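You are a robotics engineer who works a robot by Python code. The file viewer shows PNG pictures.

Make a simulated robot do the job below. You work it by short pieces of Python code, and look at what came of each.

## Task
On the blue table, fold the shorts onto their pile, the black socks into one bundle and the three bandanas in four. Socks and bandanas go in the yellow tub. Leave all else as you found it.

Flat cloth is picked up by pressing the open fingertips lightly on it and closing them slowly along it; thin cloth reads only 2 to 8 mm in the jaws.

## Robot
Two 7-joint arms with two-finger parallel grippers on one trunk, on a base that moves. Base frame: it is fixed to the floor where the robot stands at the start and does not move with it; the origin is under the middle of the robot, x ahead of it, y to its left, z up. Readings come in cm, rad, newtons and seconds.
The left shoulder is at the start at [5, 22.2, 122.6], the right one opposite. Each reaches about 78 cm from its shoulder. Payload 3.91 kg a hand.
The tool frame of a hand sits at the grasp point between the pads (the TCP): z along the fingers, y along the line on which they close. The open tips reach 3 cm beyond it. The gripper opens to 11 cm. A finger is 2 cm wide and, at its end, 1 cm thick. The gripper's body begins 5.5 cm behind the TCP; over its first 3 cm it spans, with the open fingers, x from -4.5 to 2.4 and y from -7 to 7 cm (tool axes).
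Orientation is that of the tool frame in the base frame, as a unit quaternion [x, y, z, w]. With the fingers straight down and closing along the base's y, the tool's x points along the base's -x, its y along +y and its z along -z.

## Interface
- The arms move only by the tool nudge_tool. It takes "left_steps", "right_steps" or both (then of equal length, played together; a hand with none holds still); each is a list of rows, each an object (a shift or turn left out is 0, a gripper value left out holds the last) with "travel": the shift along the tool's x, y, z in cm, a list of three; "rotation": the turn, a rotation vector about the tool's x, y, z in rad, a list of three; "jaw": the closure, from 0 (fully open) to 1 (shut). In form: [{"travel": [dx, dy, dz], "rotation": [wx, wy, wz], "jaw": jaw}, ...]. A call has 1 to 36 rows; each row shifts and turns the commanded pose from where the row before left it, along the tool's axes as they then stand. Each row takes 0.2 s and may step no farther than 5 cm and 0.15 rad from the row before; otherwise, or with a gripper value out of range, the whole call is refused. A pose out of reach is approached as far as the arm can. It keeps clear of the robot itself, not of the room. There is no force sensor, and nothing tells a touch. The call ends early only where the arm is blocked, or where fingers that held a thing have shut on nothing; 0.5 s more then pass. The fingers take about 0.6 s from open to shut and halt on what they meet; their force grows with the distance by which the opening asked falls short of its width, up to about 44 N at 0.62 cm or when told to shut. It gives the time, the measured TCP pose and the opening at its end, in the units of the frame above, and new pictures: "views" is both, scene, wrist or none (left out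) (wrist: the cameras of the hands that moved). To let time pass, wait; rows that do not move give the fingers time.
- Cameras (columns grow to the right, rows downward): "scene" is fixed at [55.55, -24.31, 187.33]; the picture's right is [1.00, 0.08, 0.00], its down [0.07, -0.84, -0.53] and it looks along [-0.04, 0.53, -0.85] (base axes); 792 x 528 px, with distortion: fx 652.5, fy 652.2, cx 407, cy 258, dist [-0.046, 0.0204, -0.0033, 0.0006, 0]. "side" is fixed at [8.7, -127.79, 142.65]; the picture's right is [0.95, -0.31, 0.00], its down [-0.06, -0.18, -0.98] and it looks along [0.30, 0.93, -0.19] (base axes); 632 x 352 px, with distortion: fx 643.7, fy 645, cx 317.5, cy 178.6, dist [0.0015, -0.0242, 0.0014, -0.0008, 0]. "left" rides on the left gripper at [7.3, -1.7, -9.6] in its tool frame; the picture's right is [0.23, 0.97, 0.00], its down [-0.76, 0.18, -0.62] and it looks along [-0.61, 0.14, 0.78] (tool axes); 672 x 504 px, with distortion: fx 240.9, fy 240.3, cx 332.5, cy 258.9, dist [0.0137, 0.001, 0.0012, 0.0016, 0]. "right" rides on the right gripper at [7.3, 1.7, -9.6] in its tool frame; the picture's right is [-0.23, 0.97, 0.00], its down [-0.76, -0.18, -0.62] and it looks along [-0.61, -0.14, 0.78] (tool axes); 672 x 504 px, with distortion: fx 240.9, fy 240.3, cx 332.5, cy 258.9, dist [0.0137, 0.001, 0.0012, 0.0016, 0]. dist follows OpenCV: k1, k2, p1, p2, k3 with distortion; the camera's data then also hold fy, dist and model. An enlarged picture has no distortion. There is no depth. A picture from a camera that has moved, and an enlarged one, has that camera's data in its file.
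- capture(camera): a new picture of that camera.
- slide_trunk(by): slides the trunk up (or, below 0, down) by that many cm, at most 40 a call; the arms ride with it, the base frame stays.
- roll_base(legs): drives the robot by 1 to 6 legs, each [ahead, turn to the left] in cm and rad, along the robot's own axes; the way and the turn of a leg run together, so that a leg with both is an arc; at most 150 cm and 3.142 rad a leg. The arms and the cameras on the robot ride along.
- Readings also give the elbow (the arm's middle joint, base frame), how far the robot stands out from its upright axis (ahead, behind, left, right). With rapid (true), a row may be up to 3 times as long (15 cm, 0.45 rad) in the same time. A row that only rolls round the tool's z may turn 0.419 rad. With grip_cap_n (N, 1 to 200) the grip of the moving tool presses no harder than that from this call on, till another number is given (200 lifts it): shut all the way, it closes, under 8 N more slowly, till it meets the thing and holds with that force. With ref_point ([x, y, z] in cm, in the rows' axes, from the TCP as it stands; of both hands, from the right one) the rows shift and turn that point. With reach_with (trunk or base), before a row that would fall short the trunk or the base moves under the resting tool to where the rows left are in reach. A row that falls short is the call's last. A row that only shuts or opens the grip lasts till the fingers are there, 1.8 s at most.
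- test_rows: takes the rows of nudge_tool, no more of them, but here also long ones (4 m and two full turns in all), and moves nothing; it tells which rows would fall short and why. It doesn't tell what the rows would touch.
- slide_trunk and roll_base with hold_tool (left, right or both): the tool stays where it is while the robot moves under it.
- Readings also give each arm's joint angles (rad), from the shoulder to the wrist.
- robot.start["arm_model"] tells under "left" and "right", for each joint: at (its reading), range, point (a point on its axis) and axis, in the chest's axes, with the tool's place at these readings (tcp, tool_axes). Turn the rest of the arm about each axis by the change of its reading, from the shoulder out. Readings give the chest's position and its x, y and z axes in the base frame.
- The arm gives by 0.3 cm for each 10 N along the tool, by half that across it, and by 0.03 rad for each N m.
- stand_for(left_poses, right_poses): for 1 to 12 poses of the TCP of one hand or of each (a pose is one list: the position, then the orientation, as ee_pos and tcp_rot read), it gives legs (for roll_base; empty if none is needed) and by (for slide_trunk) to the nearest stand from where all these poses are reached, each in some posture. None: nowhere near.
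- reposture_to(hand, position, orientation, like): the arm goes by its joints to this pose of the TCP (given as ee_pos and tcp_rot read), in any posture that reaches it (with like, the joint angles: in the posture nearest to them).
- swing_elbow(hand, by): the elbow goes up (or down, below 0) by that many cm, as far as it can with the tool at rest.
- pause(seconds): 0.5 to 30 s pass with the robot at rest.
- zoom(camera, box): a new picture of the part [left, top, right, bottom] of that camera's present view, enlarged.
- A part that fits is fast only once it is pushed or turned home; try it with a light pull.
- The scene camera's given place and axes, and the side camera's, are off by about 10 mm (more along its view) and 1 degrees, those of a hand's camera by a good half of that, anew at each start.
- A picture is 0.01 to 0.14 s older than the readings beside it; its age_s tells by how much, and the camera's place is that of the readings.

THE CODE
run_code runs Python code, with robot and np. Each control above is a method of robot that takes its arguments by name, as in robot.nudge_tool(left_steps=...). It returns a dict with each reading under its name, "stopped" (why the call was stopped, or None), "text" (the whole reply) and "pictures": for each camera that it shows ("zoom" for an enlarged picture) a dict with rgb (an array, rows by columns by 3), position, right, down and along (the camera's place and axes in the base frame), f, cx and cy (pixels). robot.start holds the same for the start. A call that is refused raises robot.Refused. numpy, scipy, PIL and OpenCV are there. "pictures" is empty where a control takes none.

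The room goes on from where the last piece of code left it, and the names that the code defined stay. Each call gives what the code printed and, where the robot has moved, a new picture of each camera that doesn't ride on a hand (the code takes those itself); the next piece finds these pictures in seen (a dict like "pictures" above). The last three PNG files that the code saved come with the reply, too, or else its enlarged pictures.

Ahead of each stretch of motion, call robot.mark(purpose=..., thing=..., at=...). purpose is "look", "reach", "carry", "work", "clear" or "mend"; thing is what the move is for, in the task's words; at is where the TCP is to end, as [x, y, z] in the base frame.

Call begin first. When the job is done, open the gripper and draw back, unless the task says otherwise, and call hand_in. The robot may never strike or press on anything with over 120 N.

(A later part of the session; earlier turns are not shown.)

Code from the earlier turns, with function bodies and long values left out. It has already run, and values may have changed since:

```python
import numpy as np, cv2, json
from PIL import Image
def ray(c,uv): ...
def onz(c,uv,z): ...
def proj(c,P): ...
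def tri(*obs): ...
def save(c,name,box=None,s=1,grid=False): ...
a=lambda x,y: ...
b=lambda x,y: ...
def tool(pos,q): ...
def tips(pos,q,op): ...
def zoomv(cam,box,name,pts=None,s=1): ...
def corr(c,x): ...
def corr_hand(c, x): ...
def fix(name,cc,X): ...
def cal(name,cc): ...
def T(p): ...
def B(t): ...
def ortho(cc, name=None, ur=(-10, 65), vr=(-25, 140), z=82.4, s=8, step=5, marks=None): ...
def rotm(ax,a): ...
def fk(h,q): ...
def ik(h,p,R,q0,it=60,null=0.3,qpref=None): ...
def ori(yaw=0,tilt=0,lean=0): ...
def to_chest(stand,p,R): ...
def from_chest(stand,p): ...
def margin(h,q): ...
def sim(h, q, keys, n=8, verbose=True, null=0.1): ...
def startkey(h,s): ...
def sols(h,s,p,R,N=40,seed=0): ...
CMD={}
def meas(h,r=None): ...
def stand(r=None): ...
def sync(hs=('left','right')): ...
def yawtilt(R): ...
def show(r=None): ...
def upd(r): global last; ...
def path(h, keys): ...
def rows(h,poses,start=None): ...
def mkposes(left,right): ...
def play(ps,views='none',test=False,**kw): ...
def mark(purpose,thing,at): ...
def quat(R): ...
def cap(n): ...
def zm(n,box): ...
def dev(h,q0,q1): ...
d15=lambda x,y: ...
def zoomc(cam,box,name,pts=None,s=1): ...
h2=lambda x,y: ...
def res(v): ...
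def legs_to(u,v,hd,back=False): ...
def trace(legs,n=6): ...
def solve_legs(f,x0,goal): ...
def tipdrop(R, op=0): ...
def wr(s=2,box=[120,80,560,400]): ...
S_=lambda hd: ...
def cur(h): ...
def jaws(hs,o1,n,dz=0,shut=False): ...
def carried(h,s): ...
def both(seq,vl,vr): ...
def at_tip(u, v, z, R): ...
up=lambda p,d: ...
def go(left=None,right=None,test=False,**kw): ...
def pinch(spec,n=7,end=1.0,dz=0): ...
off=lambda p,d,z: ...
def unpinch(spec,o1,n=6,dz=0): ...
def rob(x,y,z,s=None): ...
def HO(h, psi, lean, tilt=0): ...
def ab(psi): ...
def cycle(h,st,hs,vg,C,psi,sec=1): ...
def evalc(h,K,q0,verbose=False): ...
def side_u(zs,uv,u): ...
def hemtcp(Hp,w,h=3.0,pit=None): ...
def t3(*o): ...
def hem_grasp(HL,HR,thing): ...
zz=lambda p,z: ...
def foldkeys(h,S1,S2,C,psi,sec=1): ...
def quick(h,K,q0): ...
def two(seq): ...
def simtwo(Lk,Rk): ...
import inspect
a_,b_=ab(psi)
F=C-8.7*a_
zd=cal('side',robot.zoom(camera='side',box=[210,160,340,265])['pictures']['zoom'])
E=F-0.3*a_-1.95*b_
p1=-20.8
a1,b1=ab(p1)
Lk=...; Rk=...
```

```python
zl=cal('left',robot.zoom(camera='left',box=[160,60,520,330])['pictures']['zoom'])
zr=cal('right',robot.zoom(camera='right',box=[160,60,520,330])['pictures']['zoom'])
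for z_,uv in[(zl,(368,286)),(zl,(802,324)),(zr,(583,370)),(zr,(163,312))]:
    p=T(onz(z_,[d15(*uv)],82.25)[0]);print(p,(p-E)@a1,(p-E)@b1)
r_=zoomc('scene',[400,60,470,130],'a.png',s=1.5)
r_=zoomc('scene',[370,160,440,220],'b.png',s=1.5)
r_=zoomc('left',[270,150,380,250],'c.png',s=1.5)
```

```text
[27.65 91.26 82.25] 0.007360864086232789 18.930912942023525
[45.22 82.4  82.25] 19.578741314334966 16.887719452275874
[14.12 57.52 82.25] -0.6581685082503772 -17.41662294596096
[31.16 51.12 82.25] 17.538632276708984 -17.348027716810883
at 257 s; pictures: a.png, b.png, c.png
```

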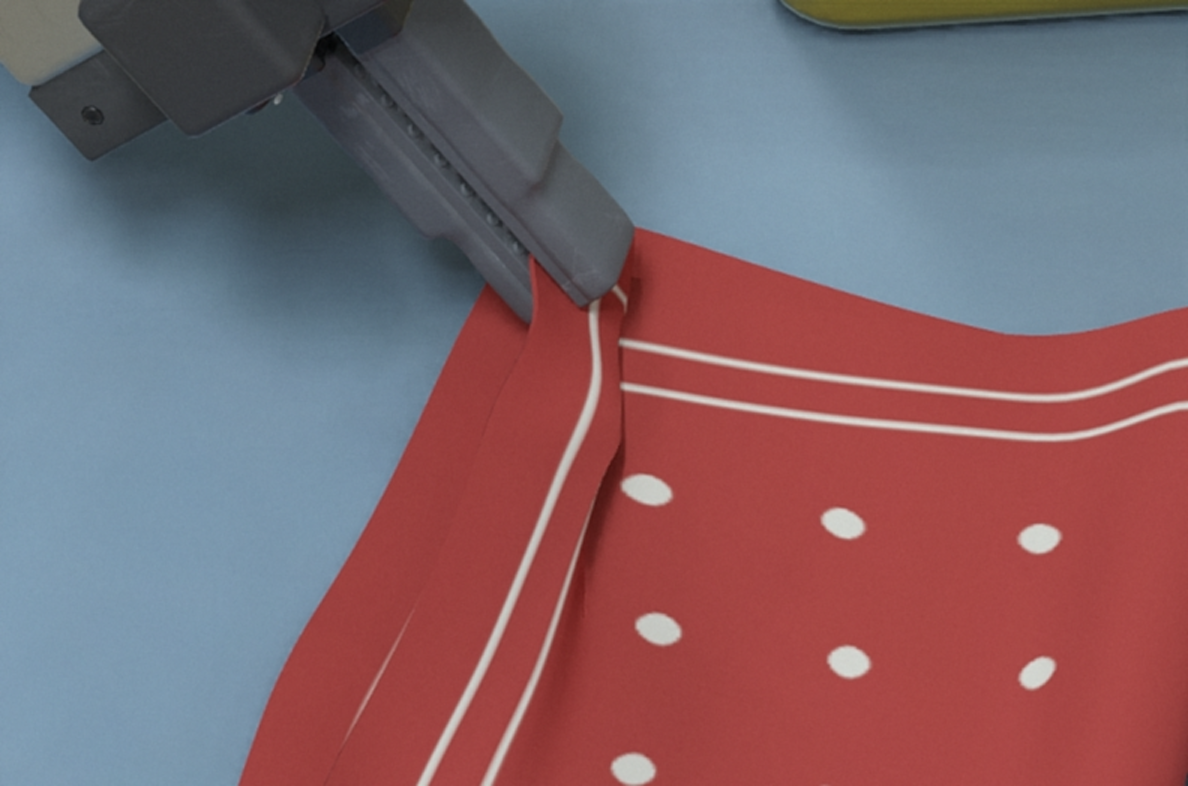

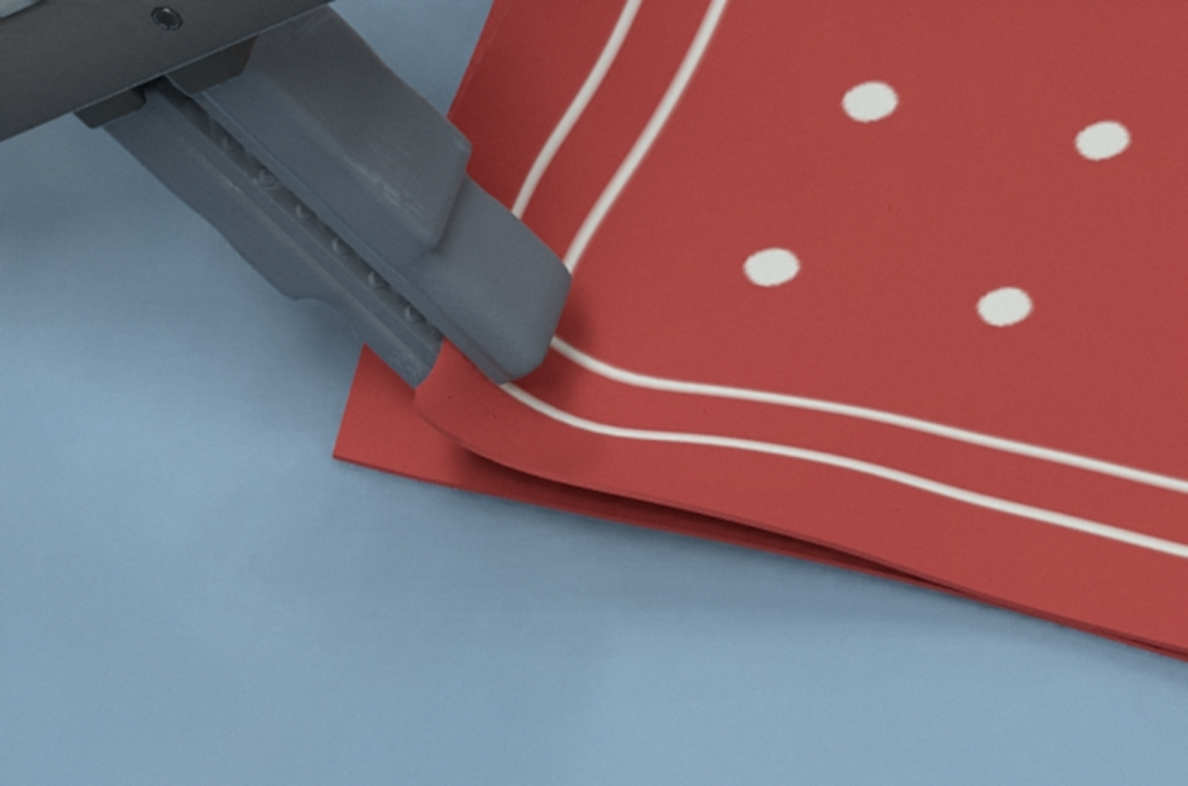

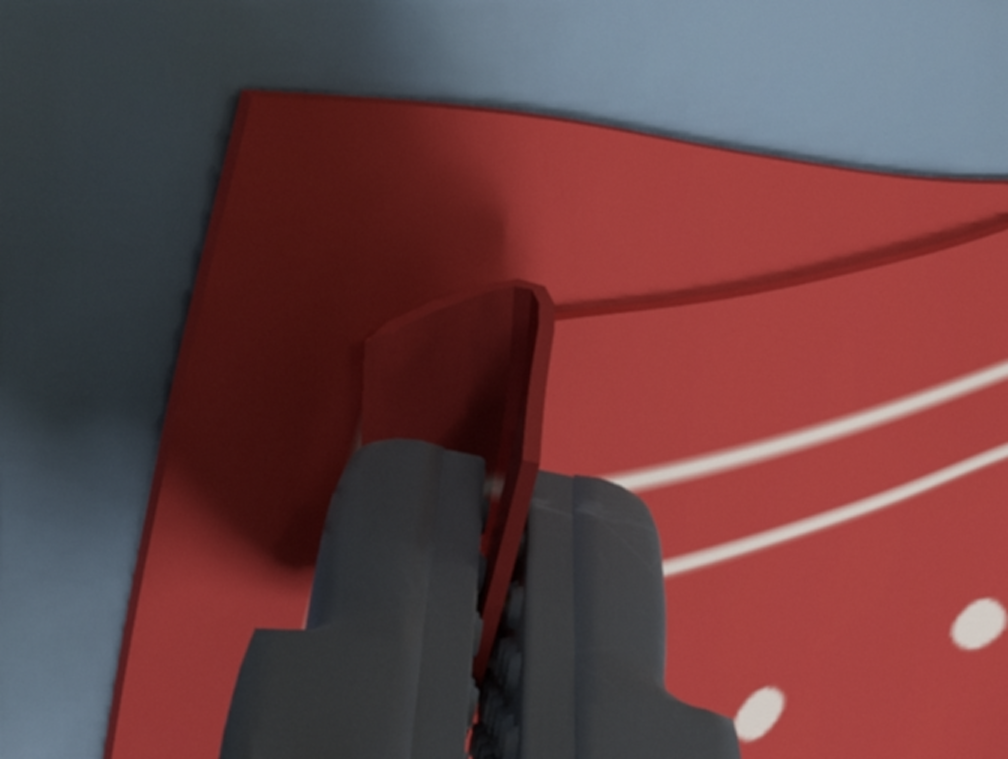

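```python
zs=cal('scene',robot.zoom(camera='scene',box=[360,60,540,230])['pictures']['zoom'])
def orthoR(cc,name,O,psi,ar,br,z=82.35,s=20,step=2):
    a,b=ab(psi);bs=np.arange(br[1],br[0],-1/s);as_=np.arange(ar[1],ar[0],-1/s)
    BB,AA=np.meshgrid(bs,as_);P=np.array([O[0],O[1],z])+AA[...,None]*a+BB[...,None]*b
    W=B(P.reshape(-1,3));Q=(W-cc['position'])@np.array([cc['right'],cc['down'],cc['along']]).T
    x=Q[:,0]/Q[:,2];y=Q[:,1]/Q[:,2];d=cc.get('dist',np.zeros(5));r2=x*x+y*y;k=1+d[0]*r2+d[1]*r2*r2
    xd=x*k+2*d[2]*x*y+d[3]*(r2+2*x*x);yd=y*k+d[2]*(r2+2*y*y)+2*d[3]*x*y
    mx=xd*cc['f']+cc['cx'];my=yd*cc.get('fy',cc['f'])+cc['cy'];mx[(Q[:,2]<=0)|(r2>6)]=-10
    im=cv2.remap(cc['rgb'],mx.reshape(AA.shape).astype(np.float32),my.reshape(AA.shape).astype(np.float32),cv2.INTER_CUBIC)
    ov=im.copy()
    bl=range(int(np.ceil(br[0]/step)*step),int(br[1])+1,step);al=range(int(np.ceil(ar[0]/step)*step),int(ar[1])+1,step)
    for v in bl: px=int(round((br[1]-v)*s));cv2.line(ov,(px,0),(px,im.shape[0]),(255,255,255),1)
    for u in al: py=int(round((ar[1]-u)*s));cv2.line(ov,(0,py),(im.shape[1],py),(255,255,255),1)
    im=cv2.addWeighted(ov,.2,im,.8,0)
    for v in bl: cv2.putText(im,str(v),(int((br[1]-v)*s)-8,12),0,.4,(0,0,0),1)
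    for u in al: cv2.putText(im,str(u),(2,int((ar[1]-u)*s)+4),0,.4,(0,0,0),1)
    if name: Image.fromarray(im).save(name)
    return im
orthoR(zs,'a.png',E,p1,(-4,24),(-22,24),s=26)
A=orthoR(zl,None,E,p1,(-4,24),(2,24),s=26);A2=orthoR(zr,None,E,p1,(-4,24),(-22,0),s=26)
Image.fromarray(np.hstack([A,A2])).save('b.png')
r_=zoomc('side',[245,205,300,255],'c.png',s=2)
```

```text
at 257 s; pictures: a.png, b.png, c.png
```

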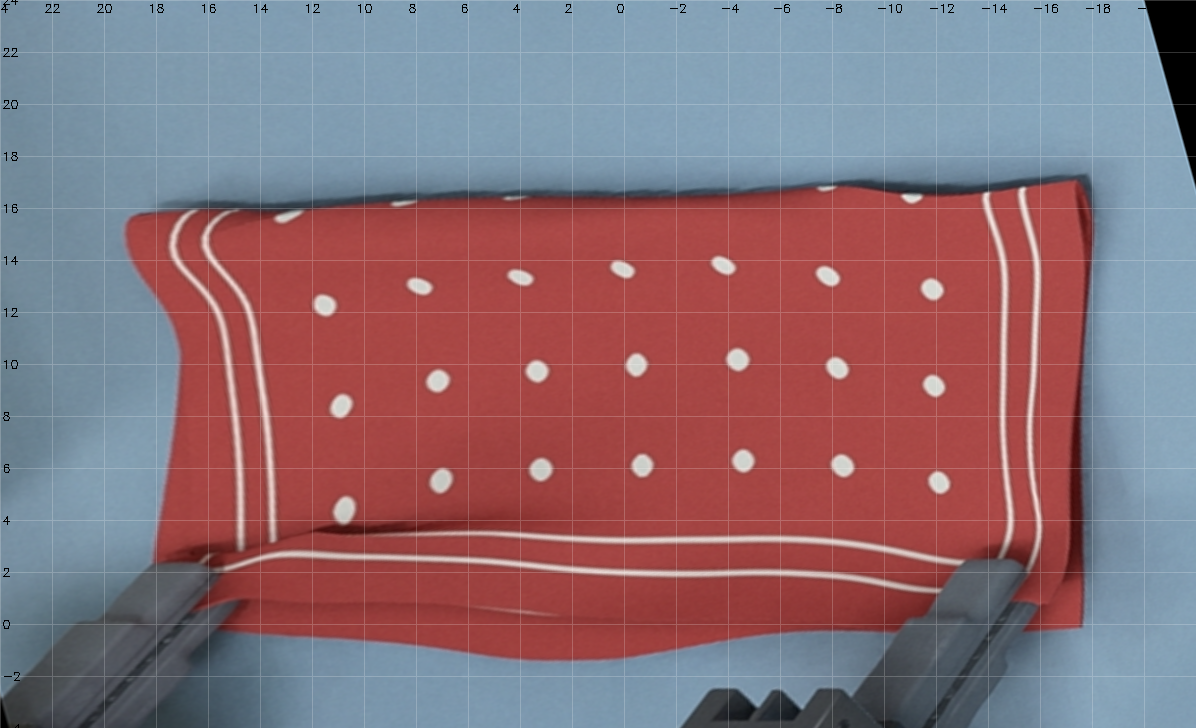

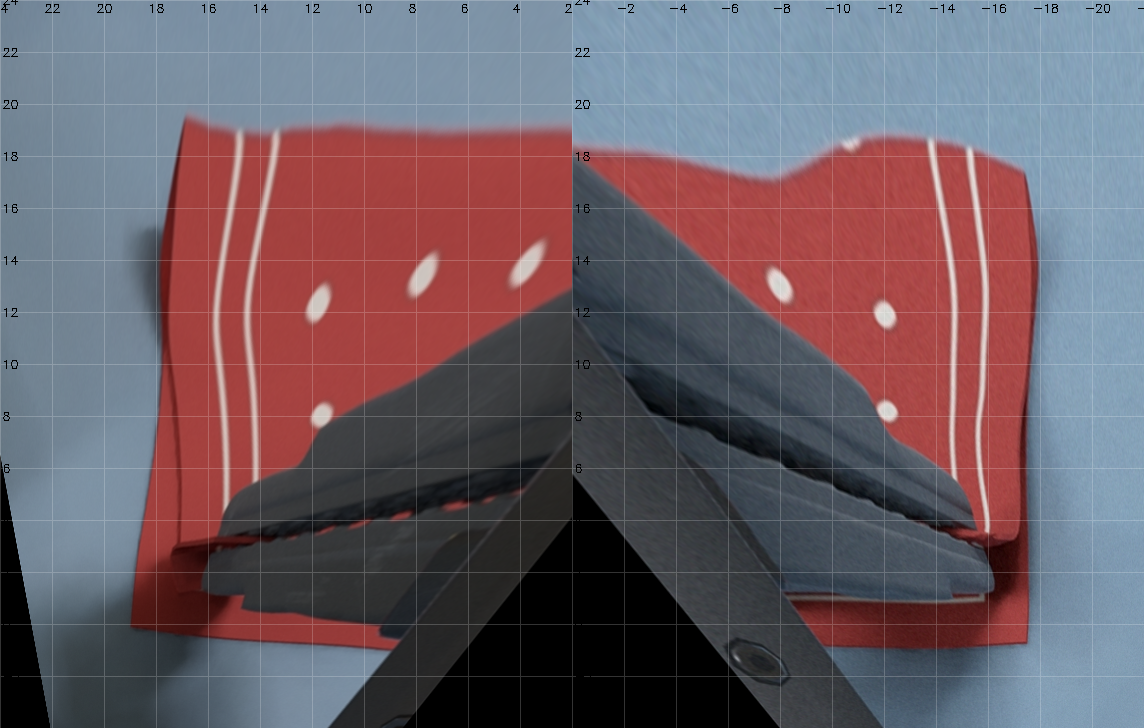

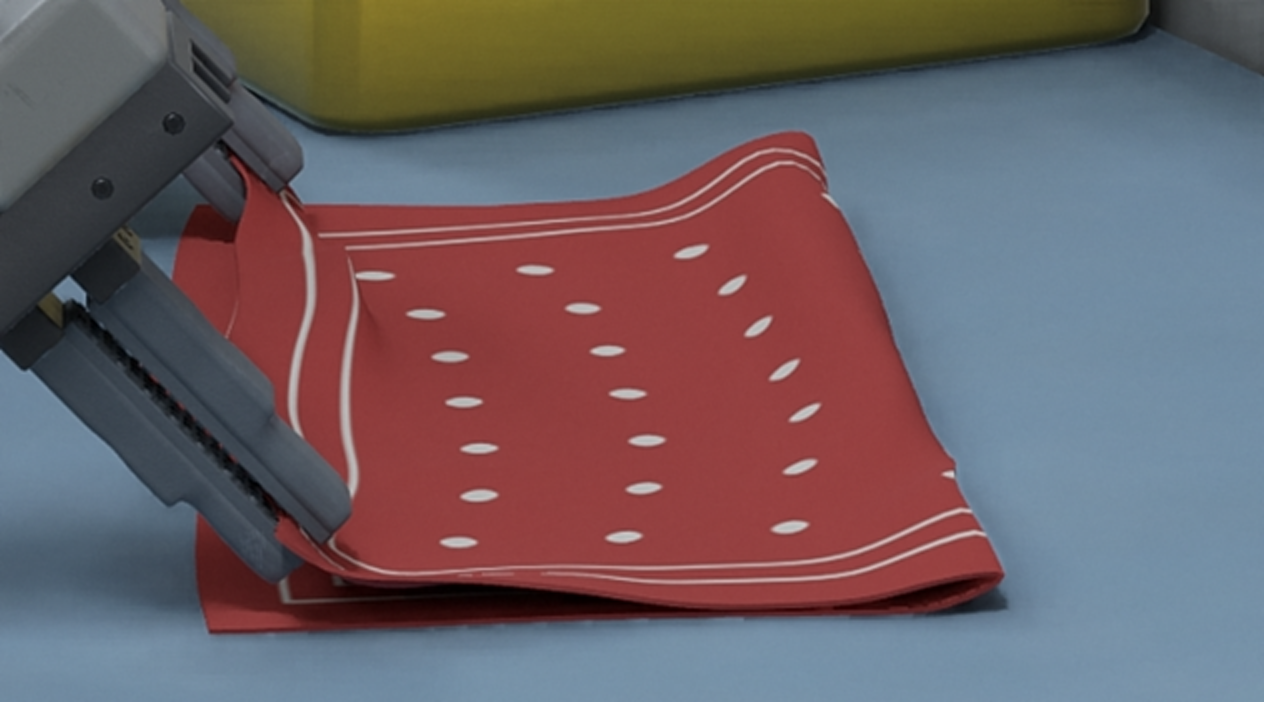

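```python
pl=CMD['left'][0].copy();pr=CMD['right'][0].copy()
mark('work','red bandana',pl-1.6*a1+.7*b1)
go([(0.4,pl-0.8*a1+.4*b1+[0,0,.5],None,0),(0.4,pl-1.6*a1+.7*b1,None,0)])
r_=zoomc('left',[250,130,400,260],'a.png',s=1)
r_=zoomc('scene',[400,60,470,130],'b.png',s=1)
```

```text
at 258 s; pictures: scene, side, a.png, b.png
```

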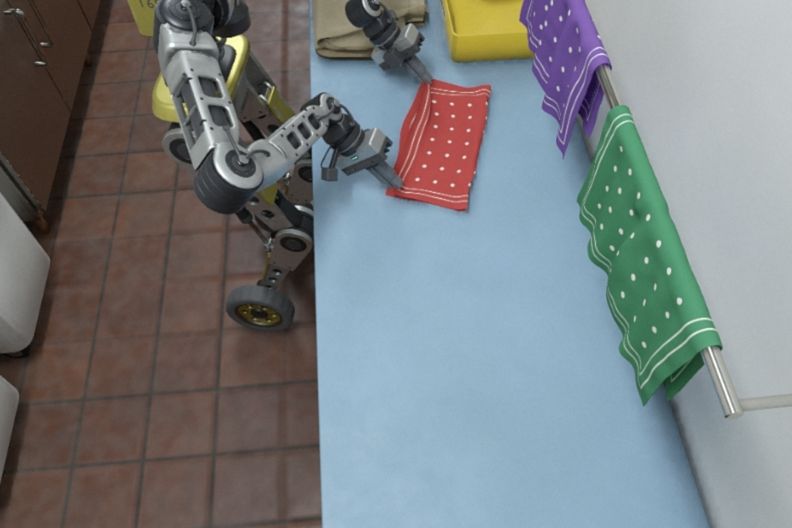

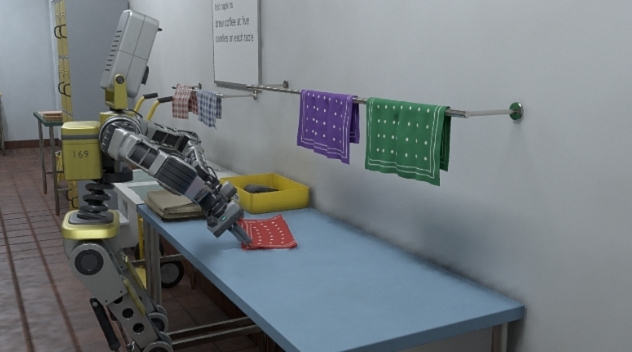

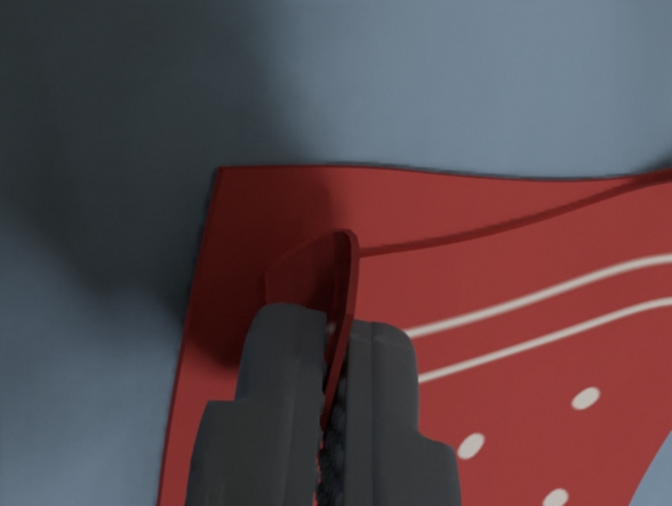

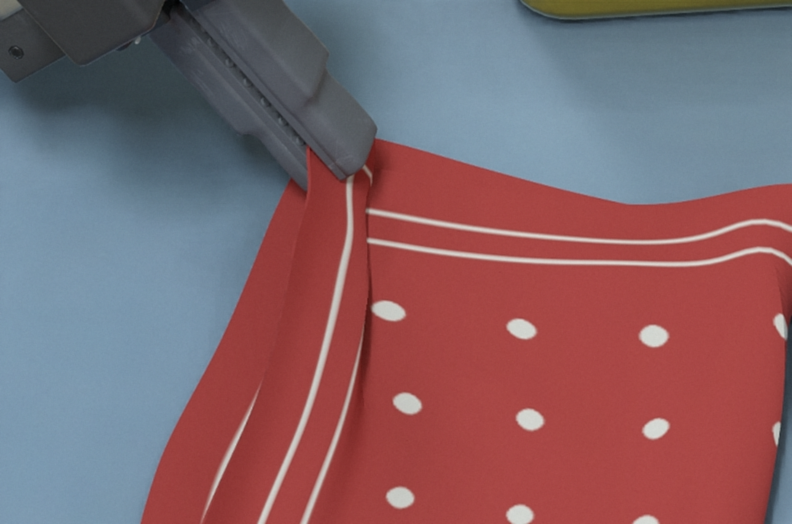

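```python
pl=CMD['left'][0].copy()
mark('mend','red bandana',pl+[0,0,3.0])
go([(0.6,pl+[0,0,3.0]+.3*a1,HO('left',p1,32),0)])
r_=zoomc('left',[230,110,420,280],'a.png',s=1)
r_=zoomc('side',[235,200,300,255],'b.png',s=1.5)
zs=cal('scene',robot.zoom(camera='scene',box=[360,60,540,230])['pictures']['zoom'])
_=orthoR(zs,'c.png',E,p1,(-6,22),(-22,24),s=24)
```

```text
at 259 s; pictures: scene, side, a.png, b.png, c.png
```

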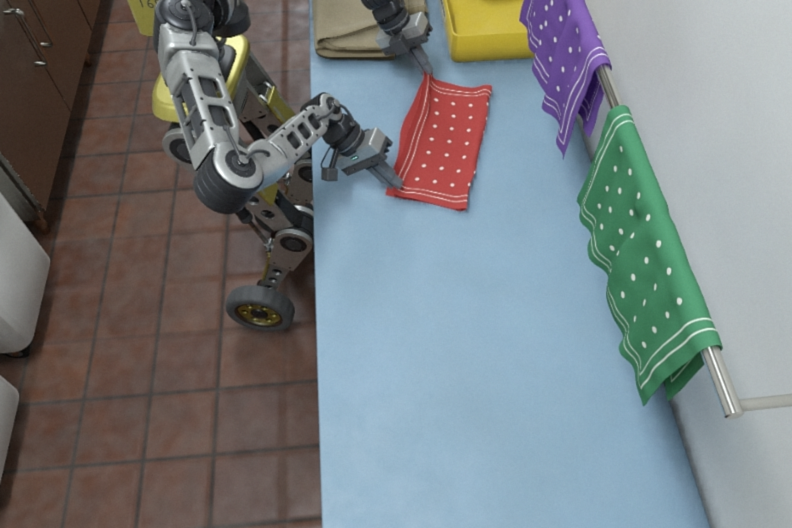

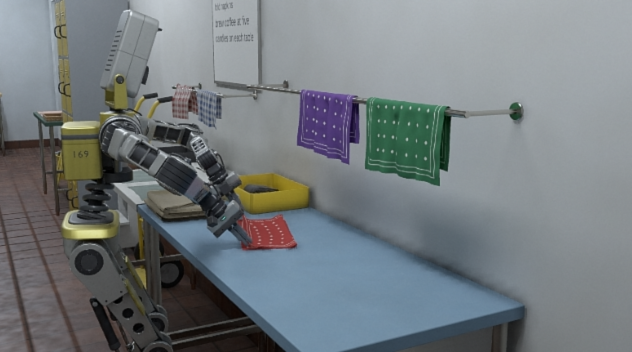

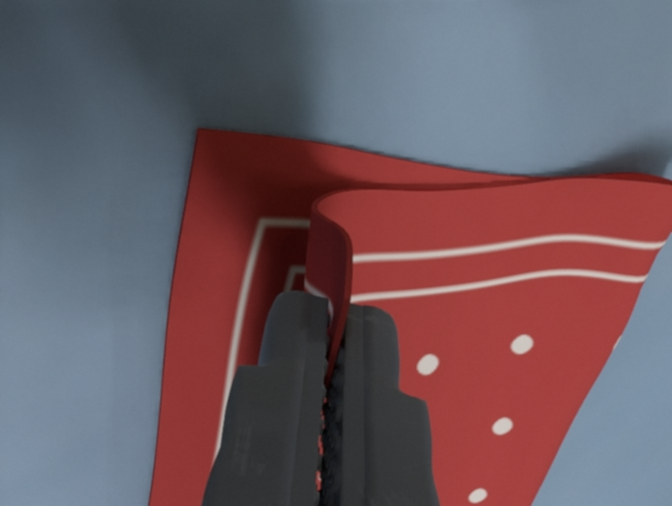

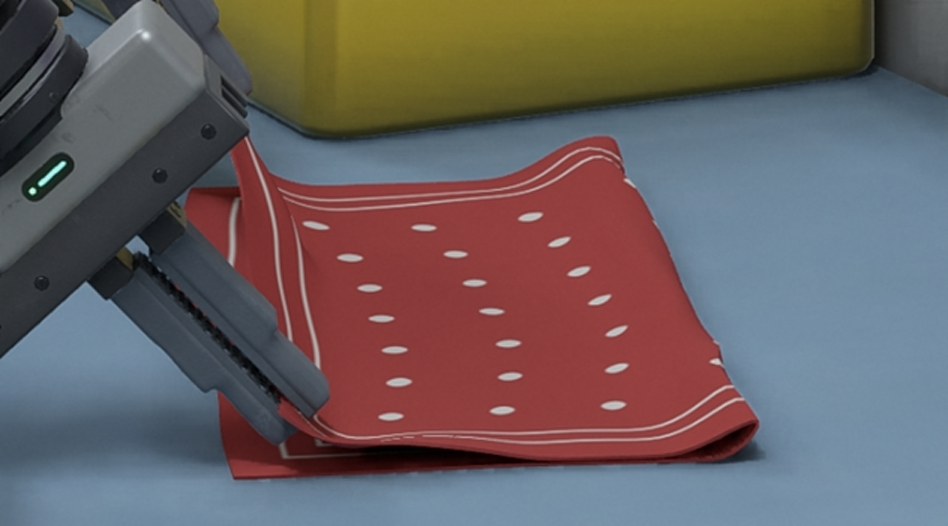

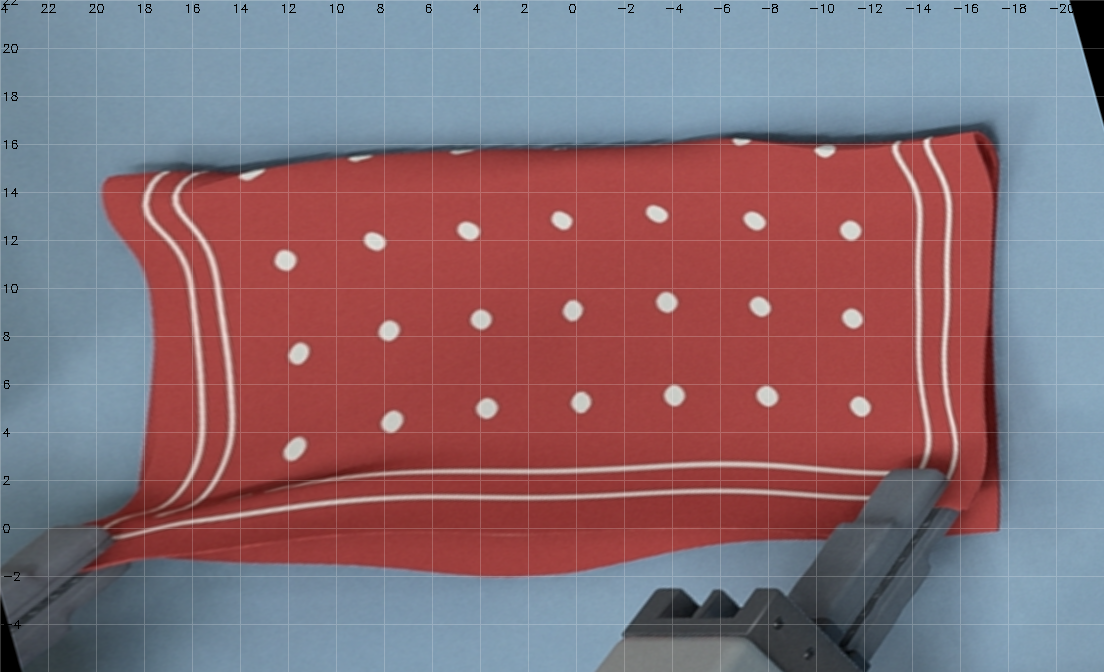

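```python
pl=E+16.3*b1-3.5*a1+[0,0,85.8];pr=CMD['right'][0].copy()
mark('work','red bandana',pl)
go([(0.4,pl+.7*a1+[0,0,1.3],HO('left',p1,38),0),(0.4,pl,HO('left',p1,42),0)])
nn=np.cos(np.radians(42))*a1+[0,0,np.sin(np.radians(42))]
mark('clear','red bandana',pr-3*a1+[0,0,3])
unpinch({'left':(-nn,1),'right':(-nn,1)},2.6,n=3)
pl=CMD['left'][0].copy();pr=CMD['right'][0].copy()
go([(0.6,pl-3.0*a1+1.0*b1+[0,0,1.0],None,3.2),(0.6,pl-4*a1+.5*b1+[0,0,5],HO('left',p1,32),4.5)],
   [(0.6,pr-3.0*a1-1.0*b1+[0,0,1.0],None,3.2),(0.6,pr-3*a1-.5*b1+[0,0,5],HO('right',p1,32),4.5)])
show()
zs=cal('scene',robot.zoom(camera='scene',box=[360,60,540,230])['pictures']['zoom'])
_=orthoR(zs,'c.png',E,p1,(-6,22),(-22,24),s=24)
r_=zoomc('side',[225,200,305,258],'b.png',s=1.5)
```

```text
left at [20.53 91.61 91.51] ytl [-111.    0.   32.] open 4.52 d [-0.05 -0.06  0.04] q [ 1.33  0.66 -1.69  2.32  0.69 -1.49 -0.01] elb [ 18. 123. 110.]
right at [13.12 59.37 91.35] ytl [ 69.  -0. -32.] open 4.52 d [-0.01 -0.04 -0.02] q [ 1.4   1.22 -1.79  2.45  0.66 -1.33 -0.02] elb [-12.  39. 114.]
stand [-18.1  91.5 -11.7 116.2] t 263.1 out [42.0, 29.0, 45.0, 55.0]
at 263 s; pictures: scene, side, c.png, b.png
```

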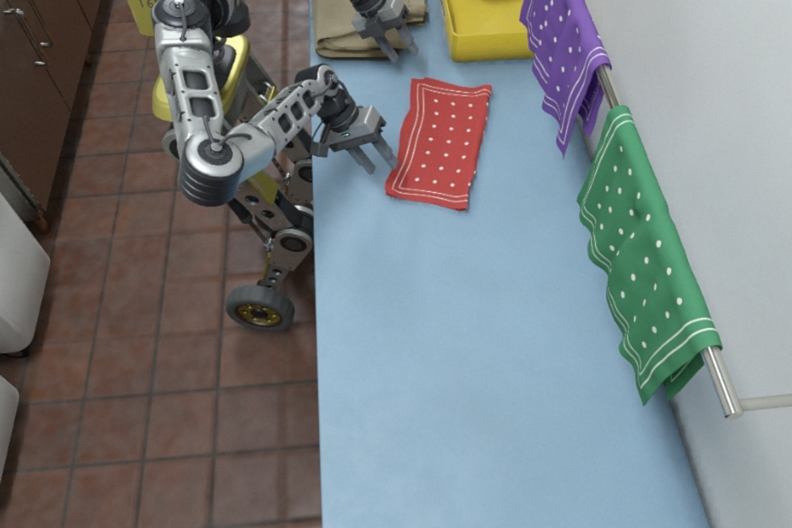

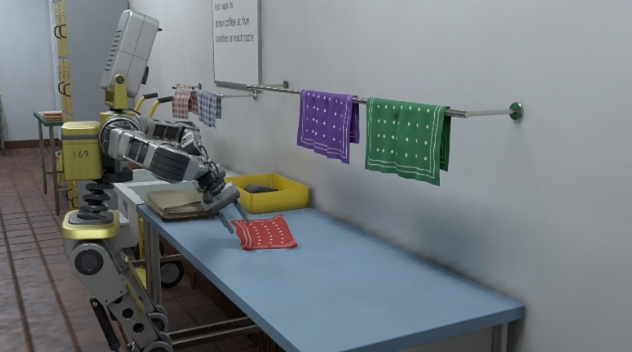

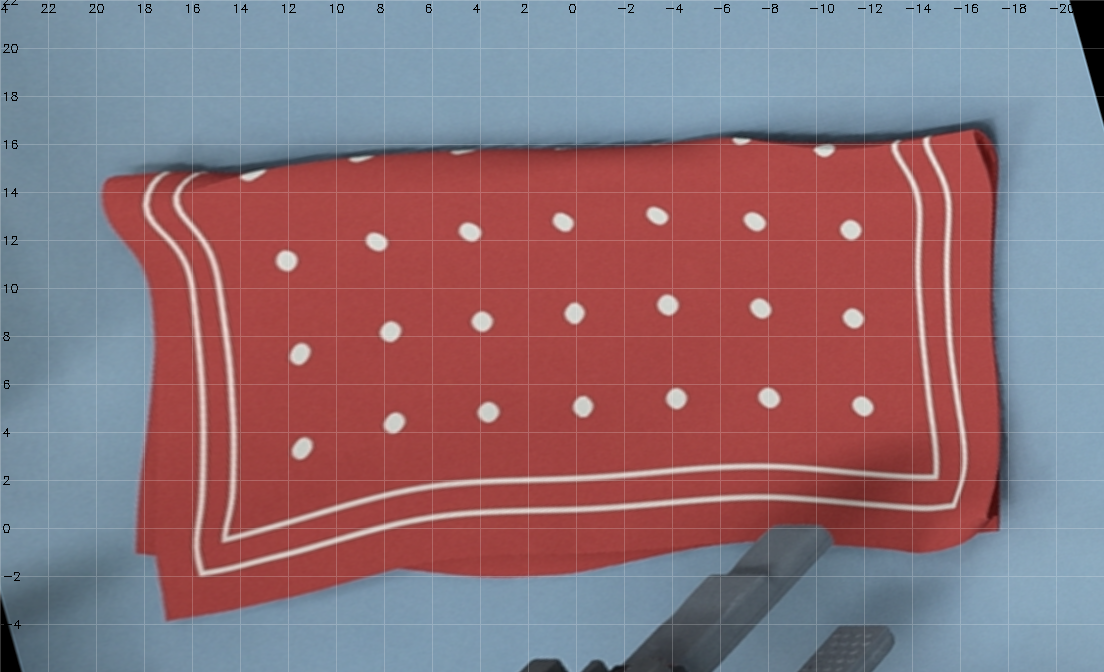

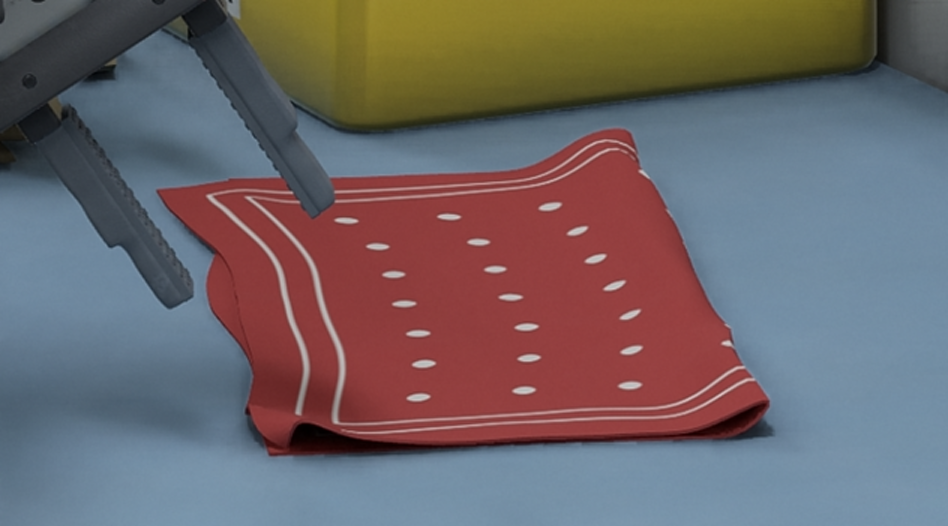

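```python
def midpinch(E,p1,aL,aR,bL,bR,tl=18,tr=-6,zt=82.12,p2=None):
    a1,b1=ab(p1);p2=p1+90 if p2 is None else p2
    RL=HO('left',p2,0,tl);RR=HO('right',p2,0,tr)
    qL=E+aL*a1+bL*b1;qR=E+aR*a1+bR*b1
    return at_tip(qL[0],qL[1],zt,RL),RL,at_tip(qR[0],qR[1],zt,RR),RR
for tl,tr in[(18,-6),(24,-6)]:
    PL,RL,PR,RR=midpinch(E,p1,1.2,13.2,-0.1,0.25,tl,tr)
    print(PL,PR,np.linalg.norm(PL-PR))
    Lk=[(2.2,PL+[0,0,4],RL,4.6),(0.7,PL,RL,4.6)];Rk=[(2.2,PR+[0,0,4],RR,4.6),(0.7,PR,RR,4.6)]
    simtwo(Lk,Rk);go(Lk,Rk,test=True)
```

```text
[21.87 73.1  85.2 ] [33.78 68.95 85.18] 12.610051467215834
l [21.9 73.1 89.2] q [ 1.09 -0.04 -1.34  1.5   0.76 -1.66  1.23] err 0.00 marg 0.29 elb [ 17. 104. 103.] wr [ 16.  75. 107.] ext 45.6
l [21.9 73.1 85.2] q [ 1.07 -0.03 -1.44  1.45  0.76 -1.55  1.26] err 0.00 marg 0.36 elb [ 16. 104. 102.] wr [ 16.  75. 103.] ext 46.5
r [33.8 68.9 89.2] q [ 1.53  0.37 -1.78  1.22  1.52 -1.29 -2.1 ] err 0.00 marg 0.17 elb [  8.  54. 115.] wr [ 32.  70. 108.] ext 50.3
r [33.8 68.9 85.2] q [ 1.44  0.35 -1.77  1.17  1.46 -1.24 -2.12] err 0.00 marg 0.73 elb [  8.  55. 112.] wr [ 32.  70. 104.] ext 51.1
22 rows; every row is in reach
[21.59 73.2  85.17] [33.78 68.95 85.18] 12.911661824767744
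l [21.6 73.2 89.2] q [ 1.05 -0.02 -1.36  1.58  0.63 -1.66  1.27] err 0.00 marg 0.28 elb [ 16. 104. 102.] wr [ 14.  76. 107.] ext 44.0
l [21.6 73.2 85.2] q [ 1.03 -0.01 -1.45  1.53  0.62 -1.55  1.31] err 0.00 marg 0.36 elb [ 16. 105. 101.] wr [ 14.  76. 103.] ext 45.1
r [33.8 68.9 89.2] q [ 1.53  0.37 -1.78  1.22  1.52 -1.29 -2.1 ] err 0.00 marg 0.17 elb [  8.  54. 115.] wr [ 32.  70. 108.] ext 50.3
r [33.8 68.9 85.2] q [ 1.44  0.35 -1.77  1.17  1.46 -1.24 -2.12] err 0.00 marg 0.73 elb [  8.  55. 112.] wr [ 32.  70. 104.] ext 51.1
22 rows; every row is in reach
at 263 s; pictures: scene, side
```

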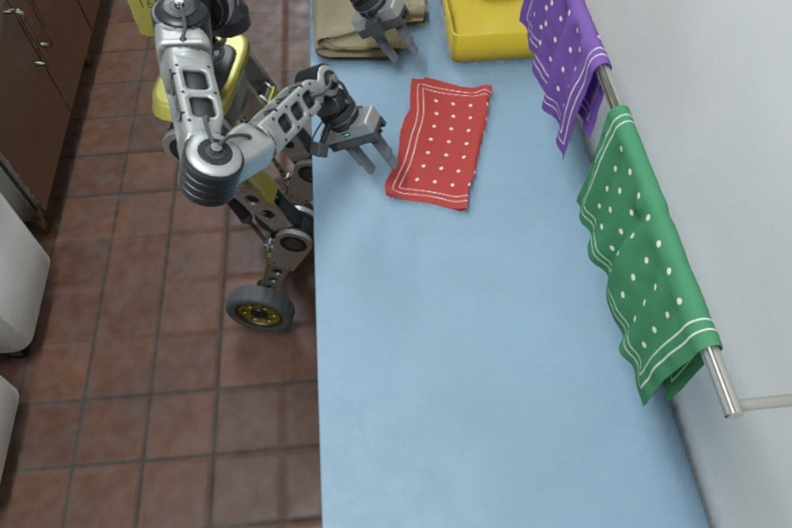

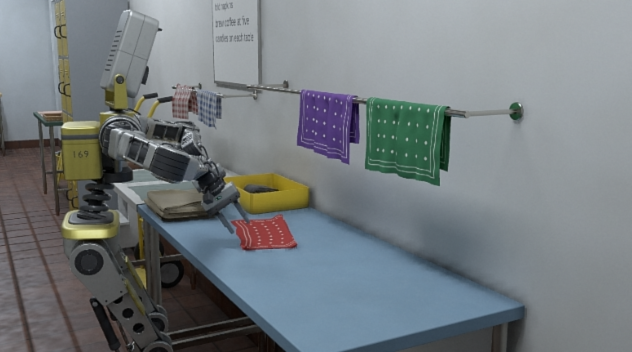

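```python
p2=p1+91.2
PL,RL,PR,RR=midpinch(E,p1,1.2,13.2,0.05,0.3,18,-6,zt=82.15,p2=p2)
mark('reach','red bandana',PR)
go([(2.2,PL+[0,0,3.5],RL,4.6),(0.8,PL,RL,4.6)],[(2.2,PR+[0,0,3.5],RR,4.6),(0.8,PR,RR,4.6)]);show()
wr(box=[180,90,500,330])
r_=zoomc('side',[225,195,310,258],'c.png',s=1.5)
```

```text
left at [21.89 73.2  85.48] ytl [-20.  18.  -0.] open 4.52 d [-0.03 -0.03  0.25] q [ 1.   -0.03 -1.35  1.47  0.67 -1.61  1.23] elb [ 16. 104. 100.]
right at [33.8  69.05 85.31] ytl [160.  -6.  -0.] open 4.56 d [-0.    0.04  0.1 ] q [ 1.45  0.33 -1.8   1.16  1.48 -1.22 -2.13] elb [  9.  55. 112.]
stand [-18.1  91.5 -11.7 116.2] t 268.0 out [64.0, 29.0, 29.0, 37.0]
at 268 s; pictures: scene, side, l.png, r.png, c.png
```

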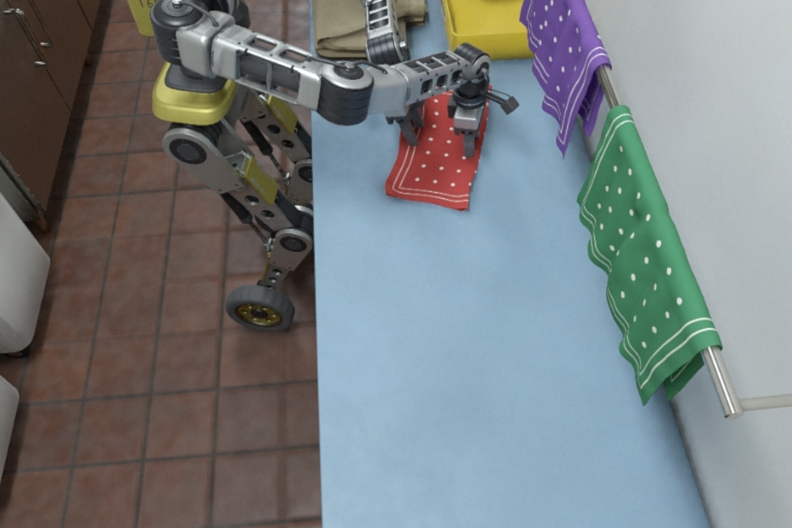

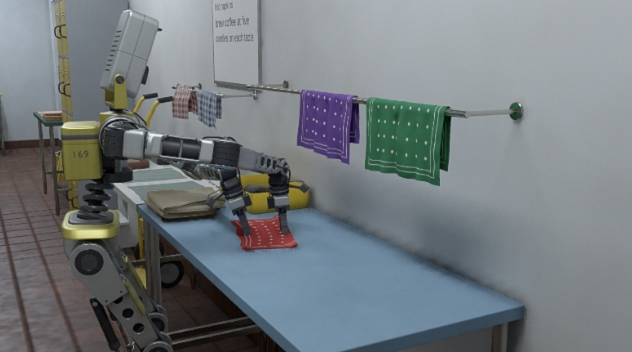

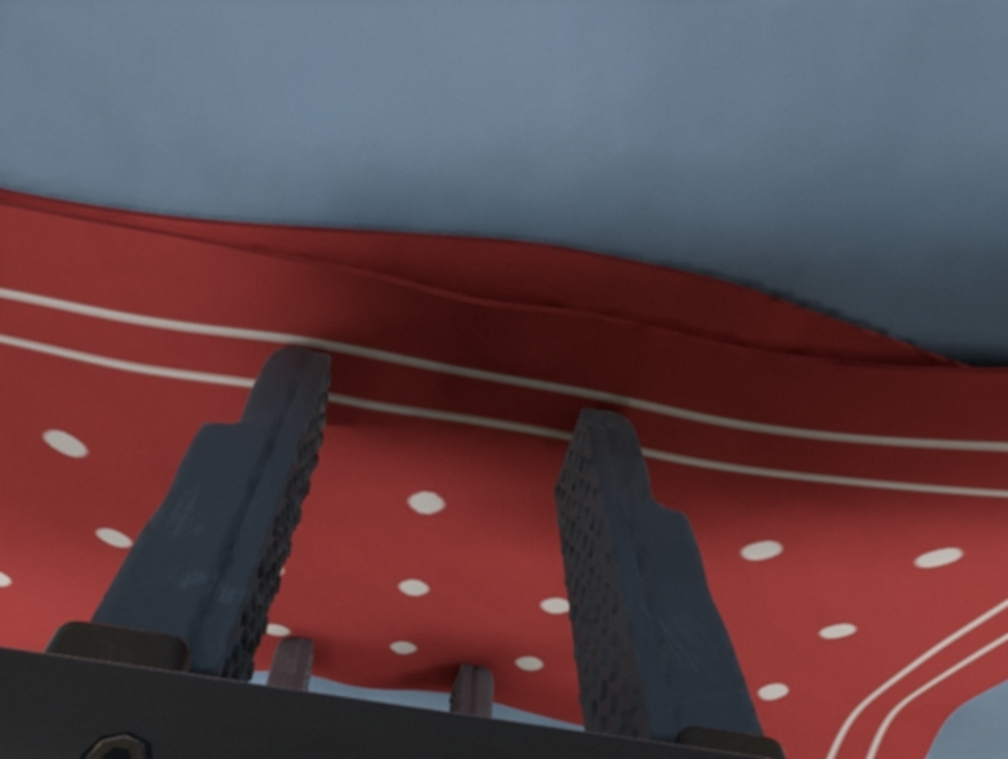

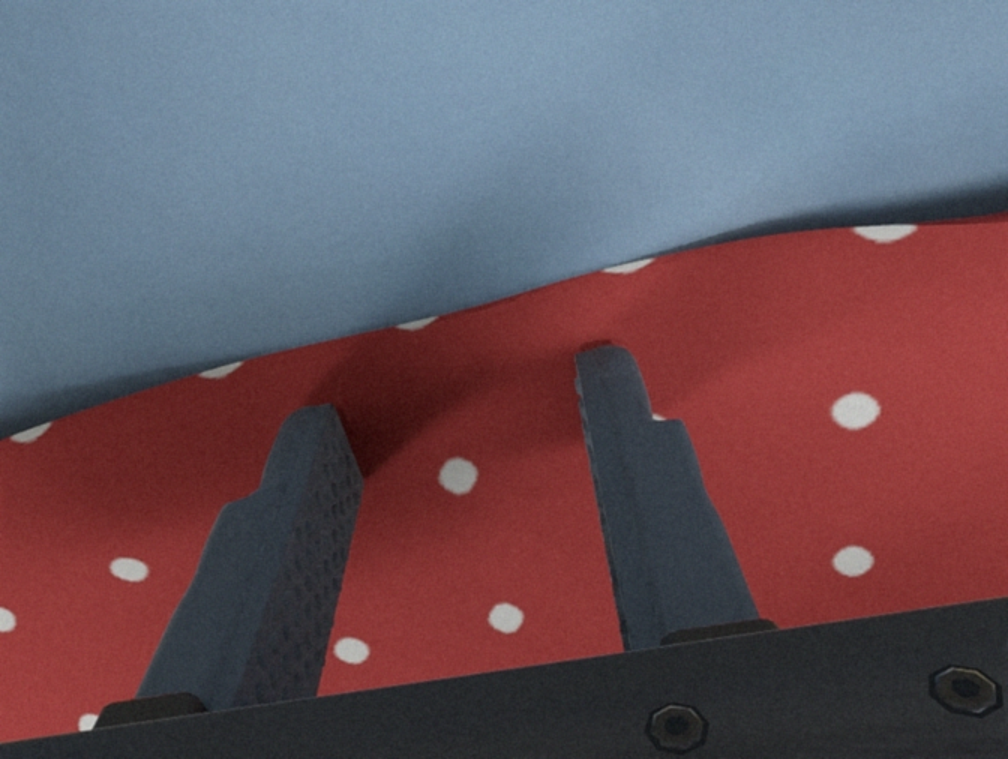

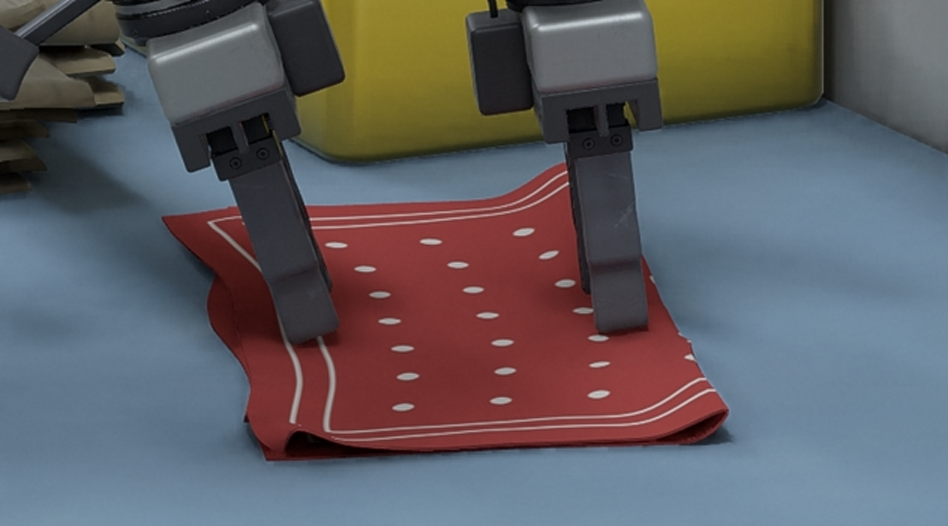

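```python
mark('reach','red bandana',PR)
pinch({'left':(b1,0),'right':(b1,0)},n=7,end=1.0,dz={'left':0.02,'right':-0.1});show()
wr(box=[180,90,500,330])
r_=zoomc('side',[225,195,310,258],'c.png',s=1.5)
```

```text
left at [21.84 73.19 85.48] ytl [-20.  18.  -0.] open 0.23 d [-0.08 -0.04  0.23] q [ 1.   -0.03 -1.35  1.47  0.67 -1.61  1.23] elb [ 16. 104. 100.]
right at [33.84 69.09 85.29] ytl [160.  -6.  -0.] open 0.27 d [0.05 0.08 0.18] q [ 1.45  0.33 -1.8   1.16  1.48 -1.22 -2.13] elb [  9.  55. 112.]
stand [-18.1  91.5 -11.7 116.1] t 275.8 out [64.0, 29.0, 29.0, 37.0]
at 276 s; pictures: scene, side, l.png, r.png, c.png
```

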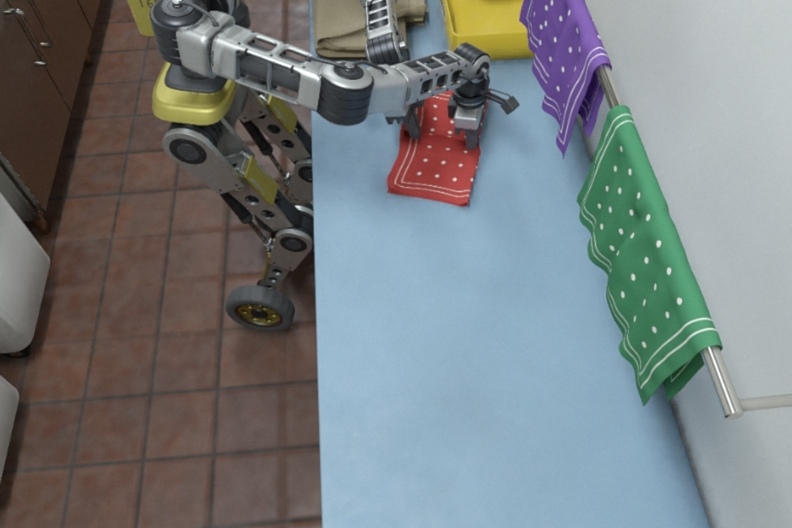

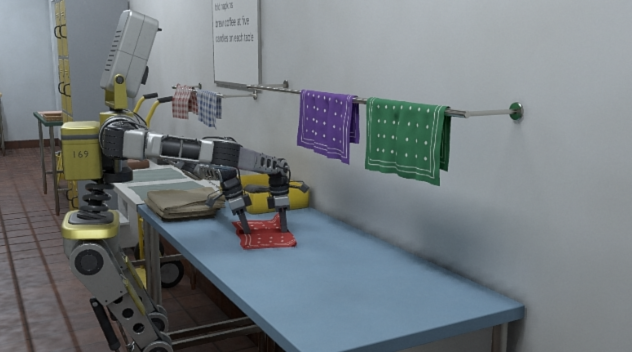

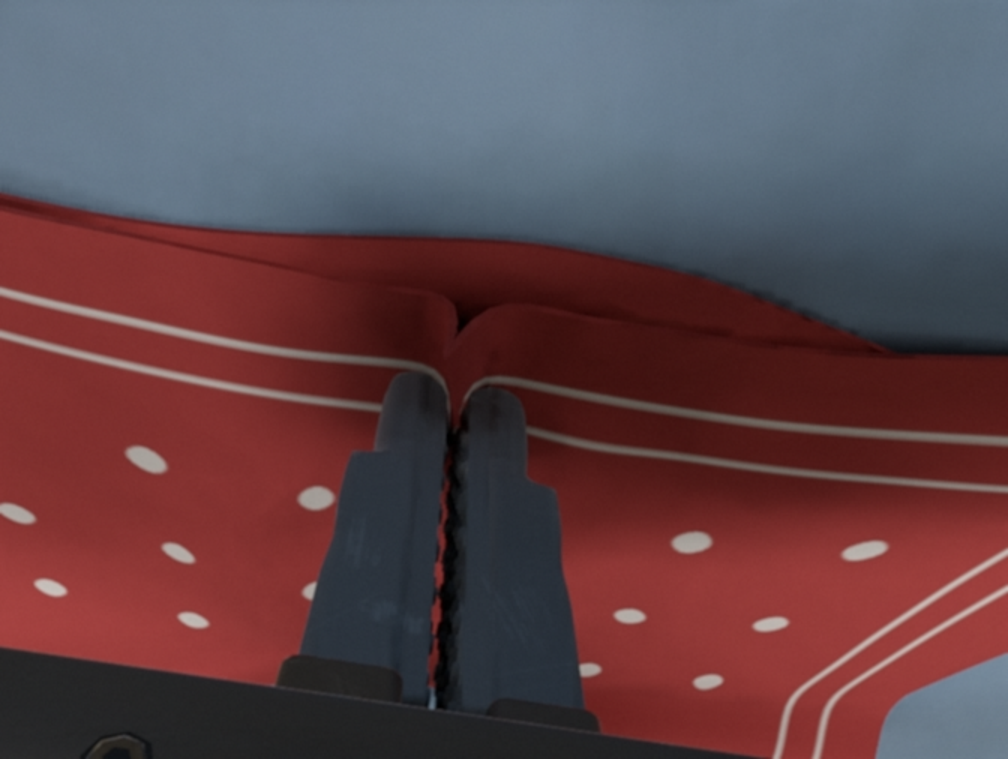

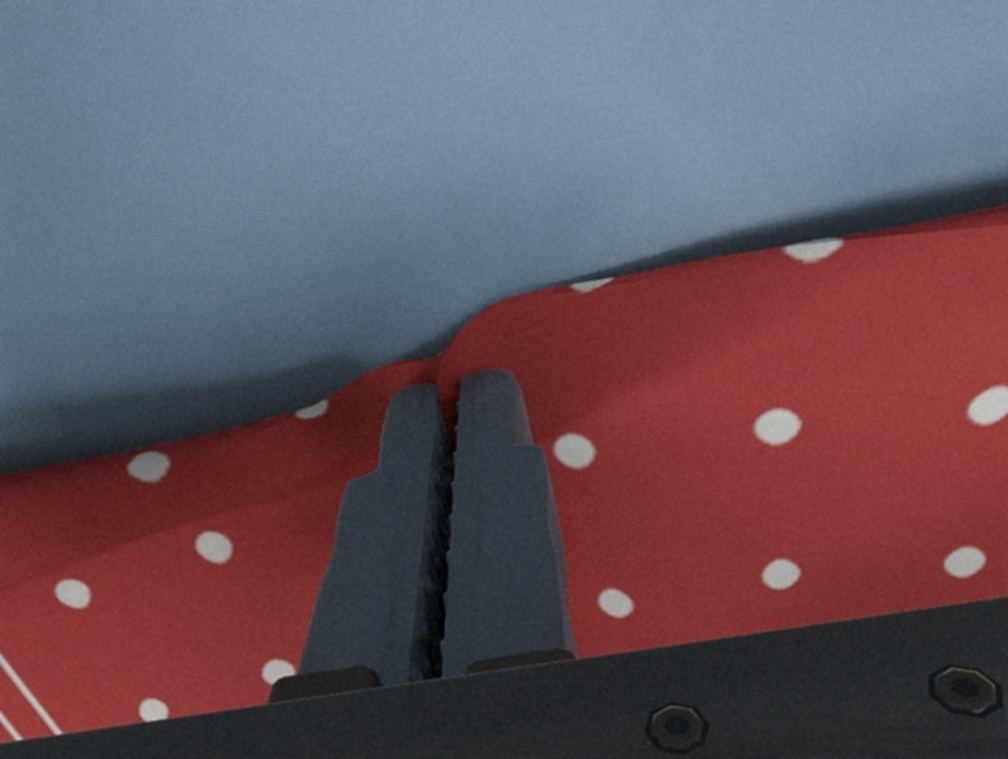

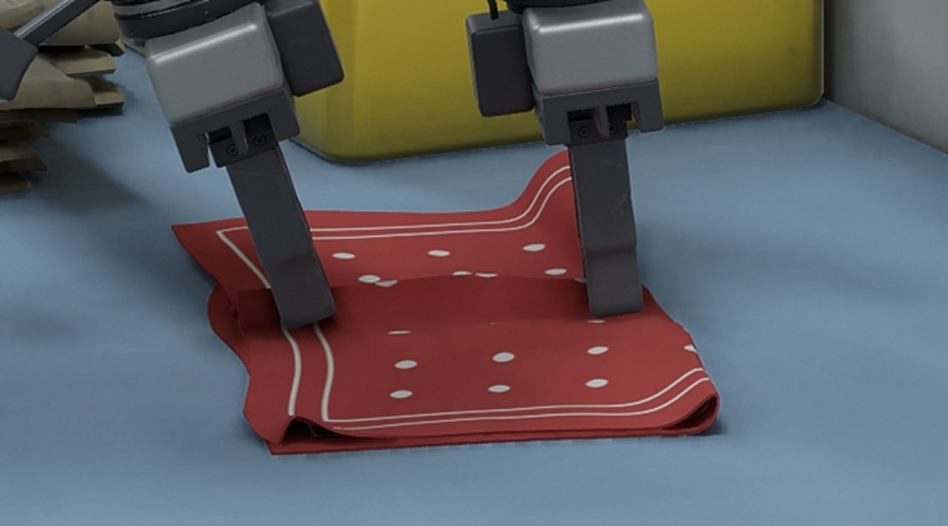

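```python
r_=zoomc('left',[270,130,400,240],'a.png',s=1.3)
r_=zoomc('right',[260,150,390,250],'b.png',s=1.3)
zs=cal('scene',robot.zoom(camera='scene',box=[360,60,540,230])['pictures']['zoom'])
_=orthoR(zs,'c.png',E,p1,(-6,22),(-22,24),s=24)
```

```text
at 276 s; pictures: a.png, b.png, c.png
```

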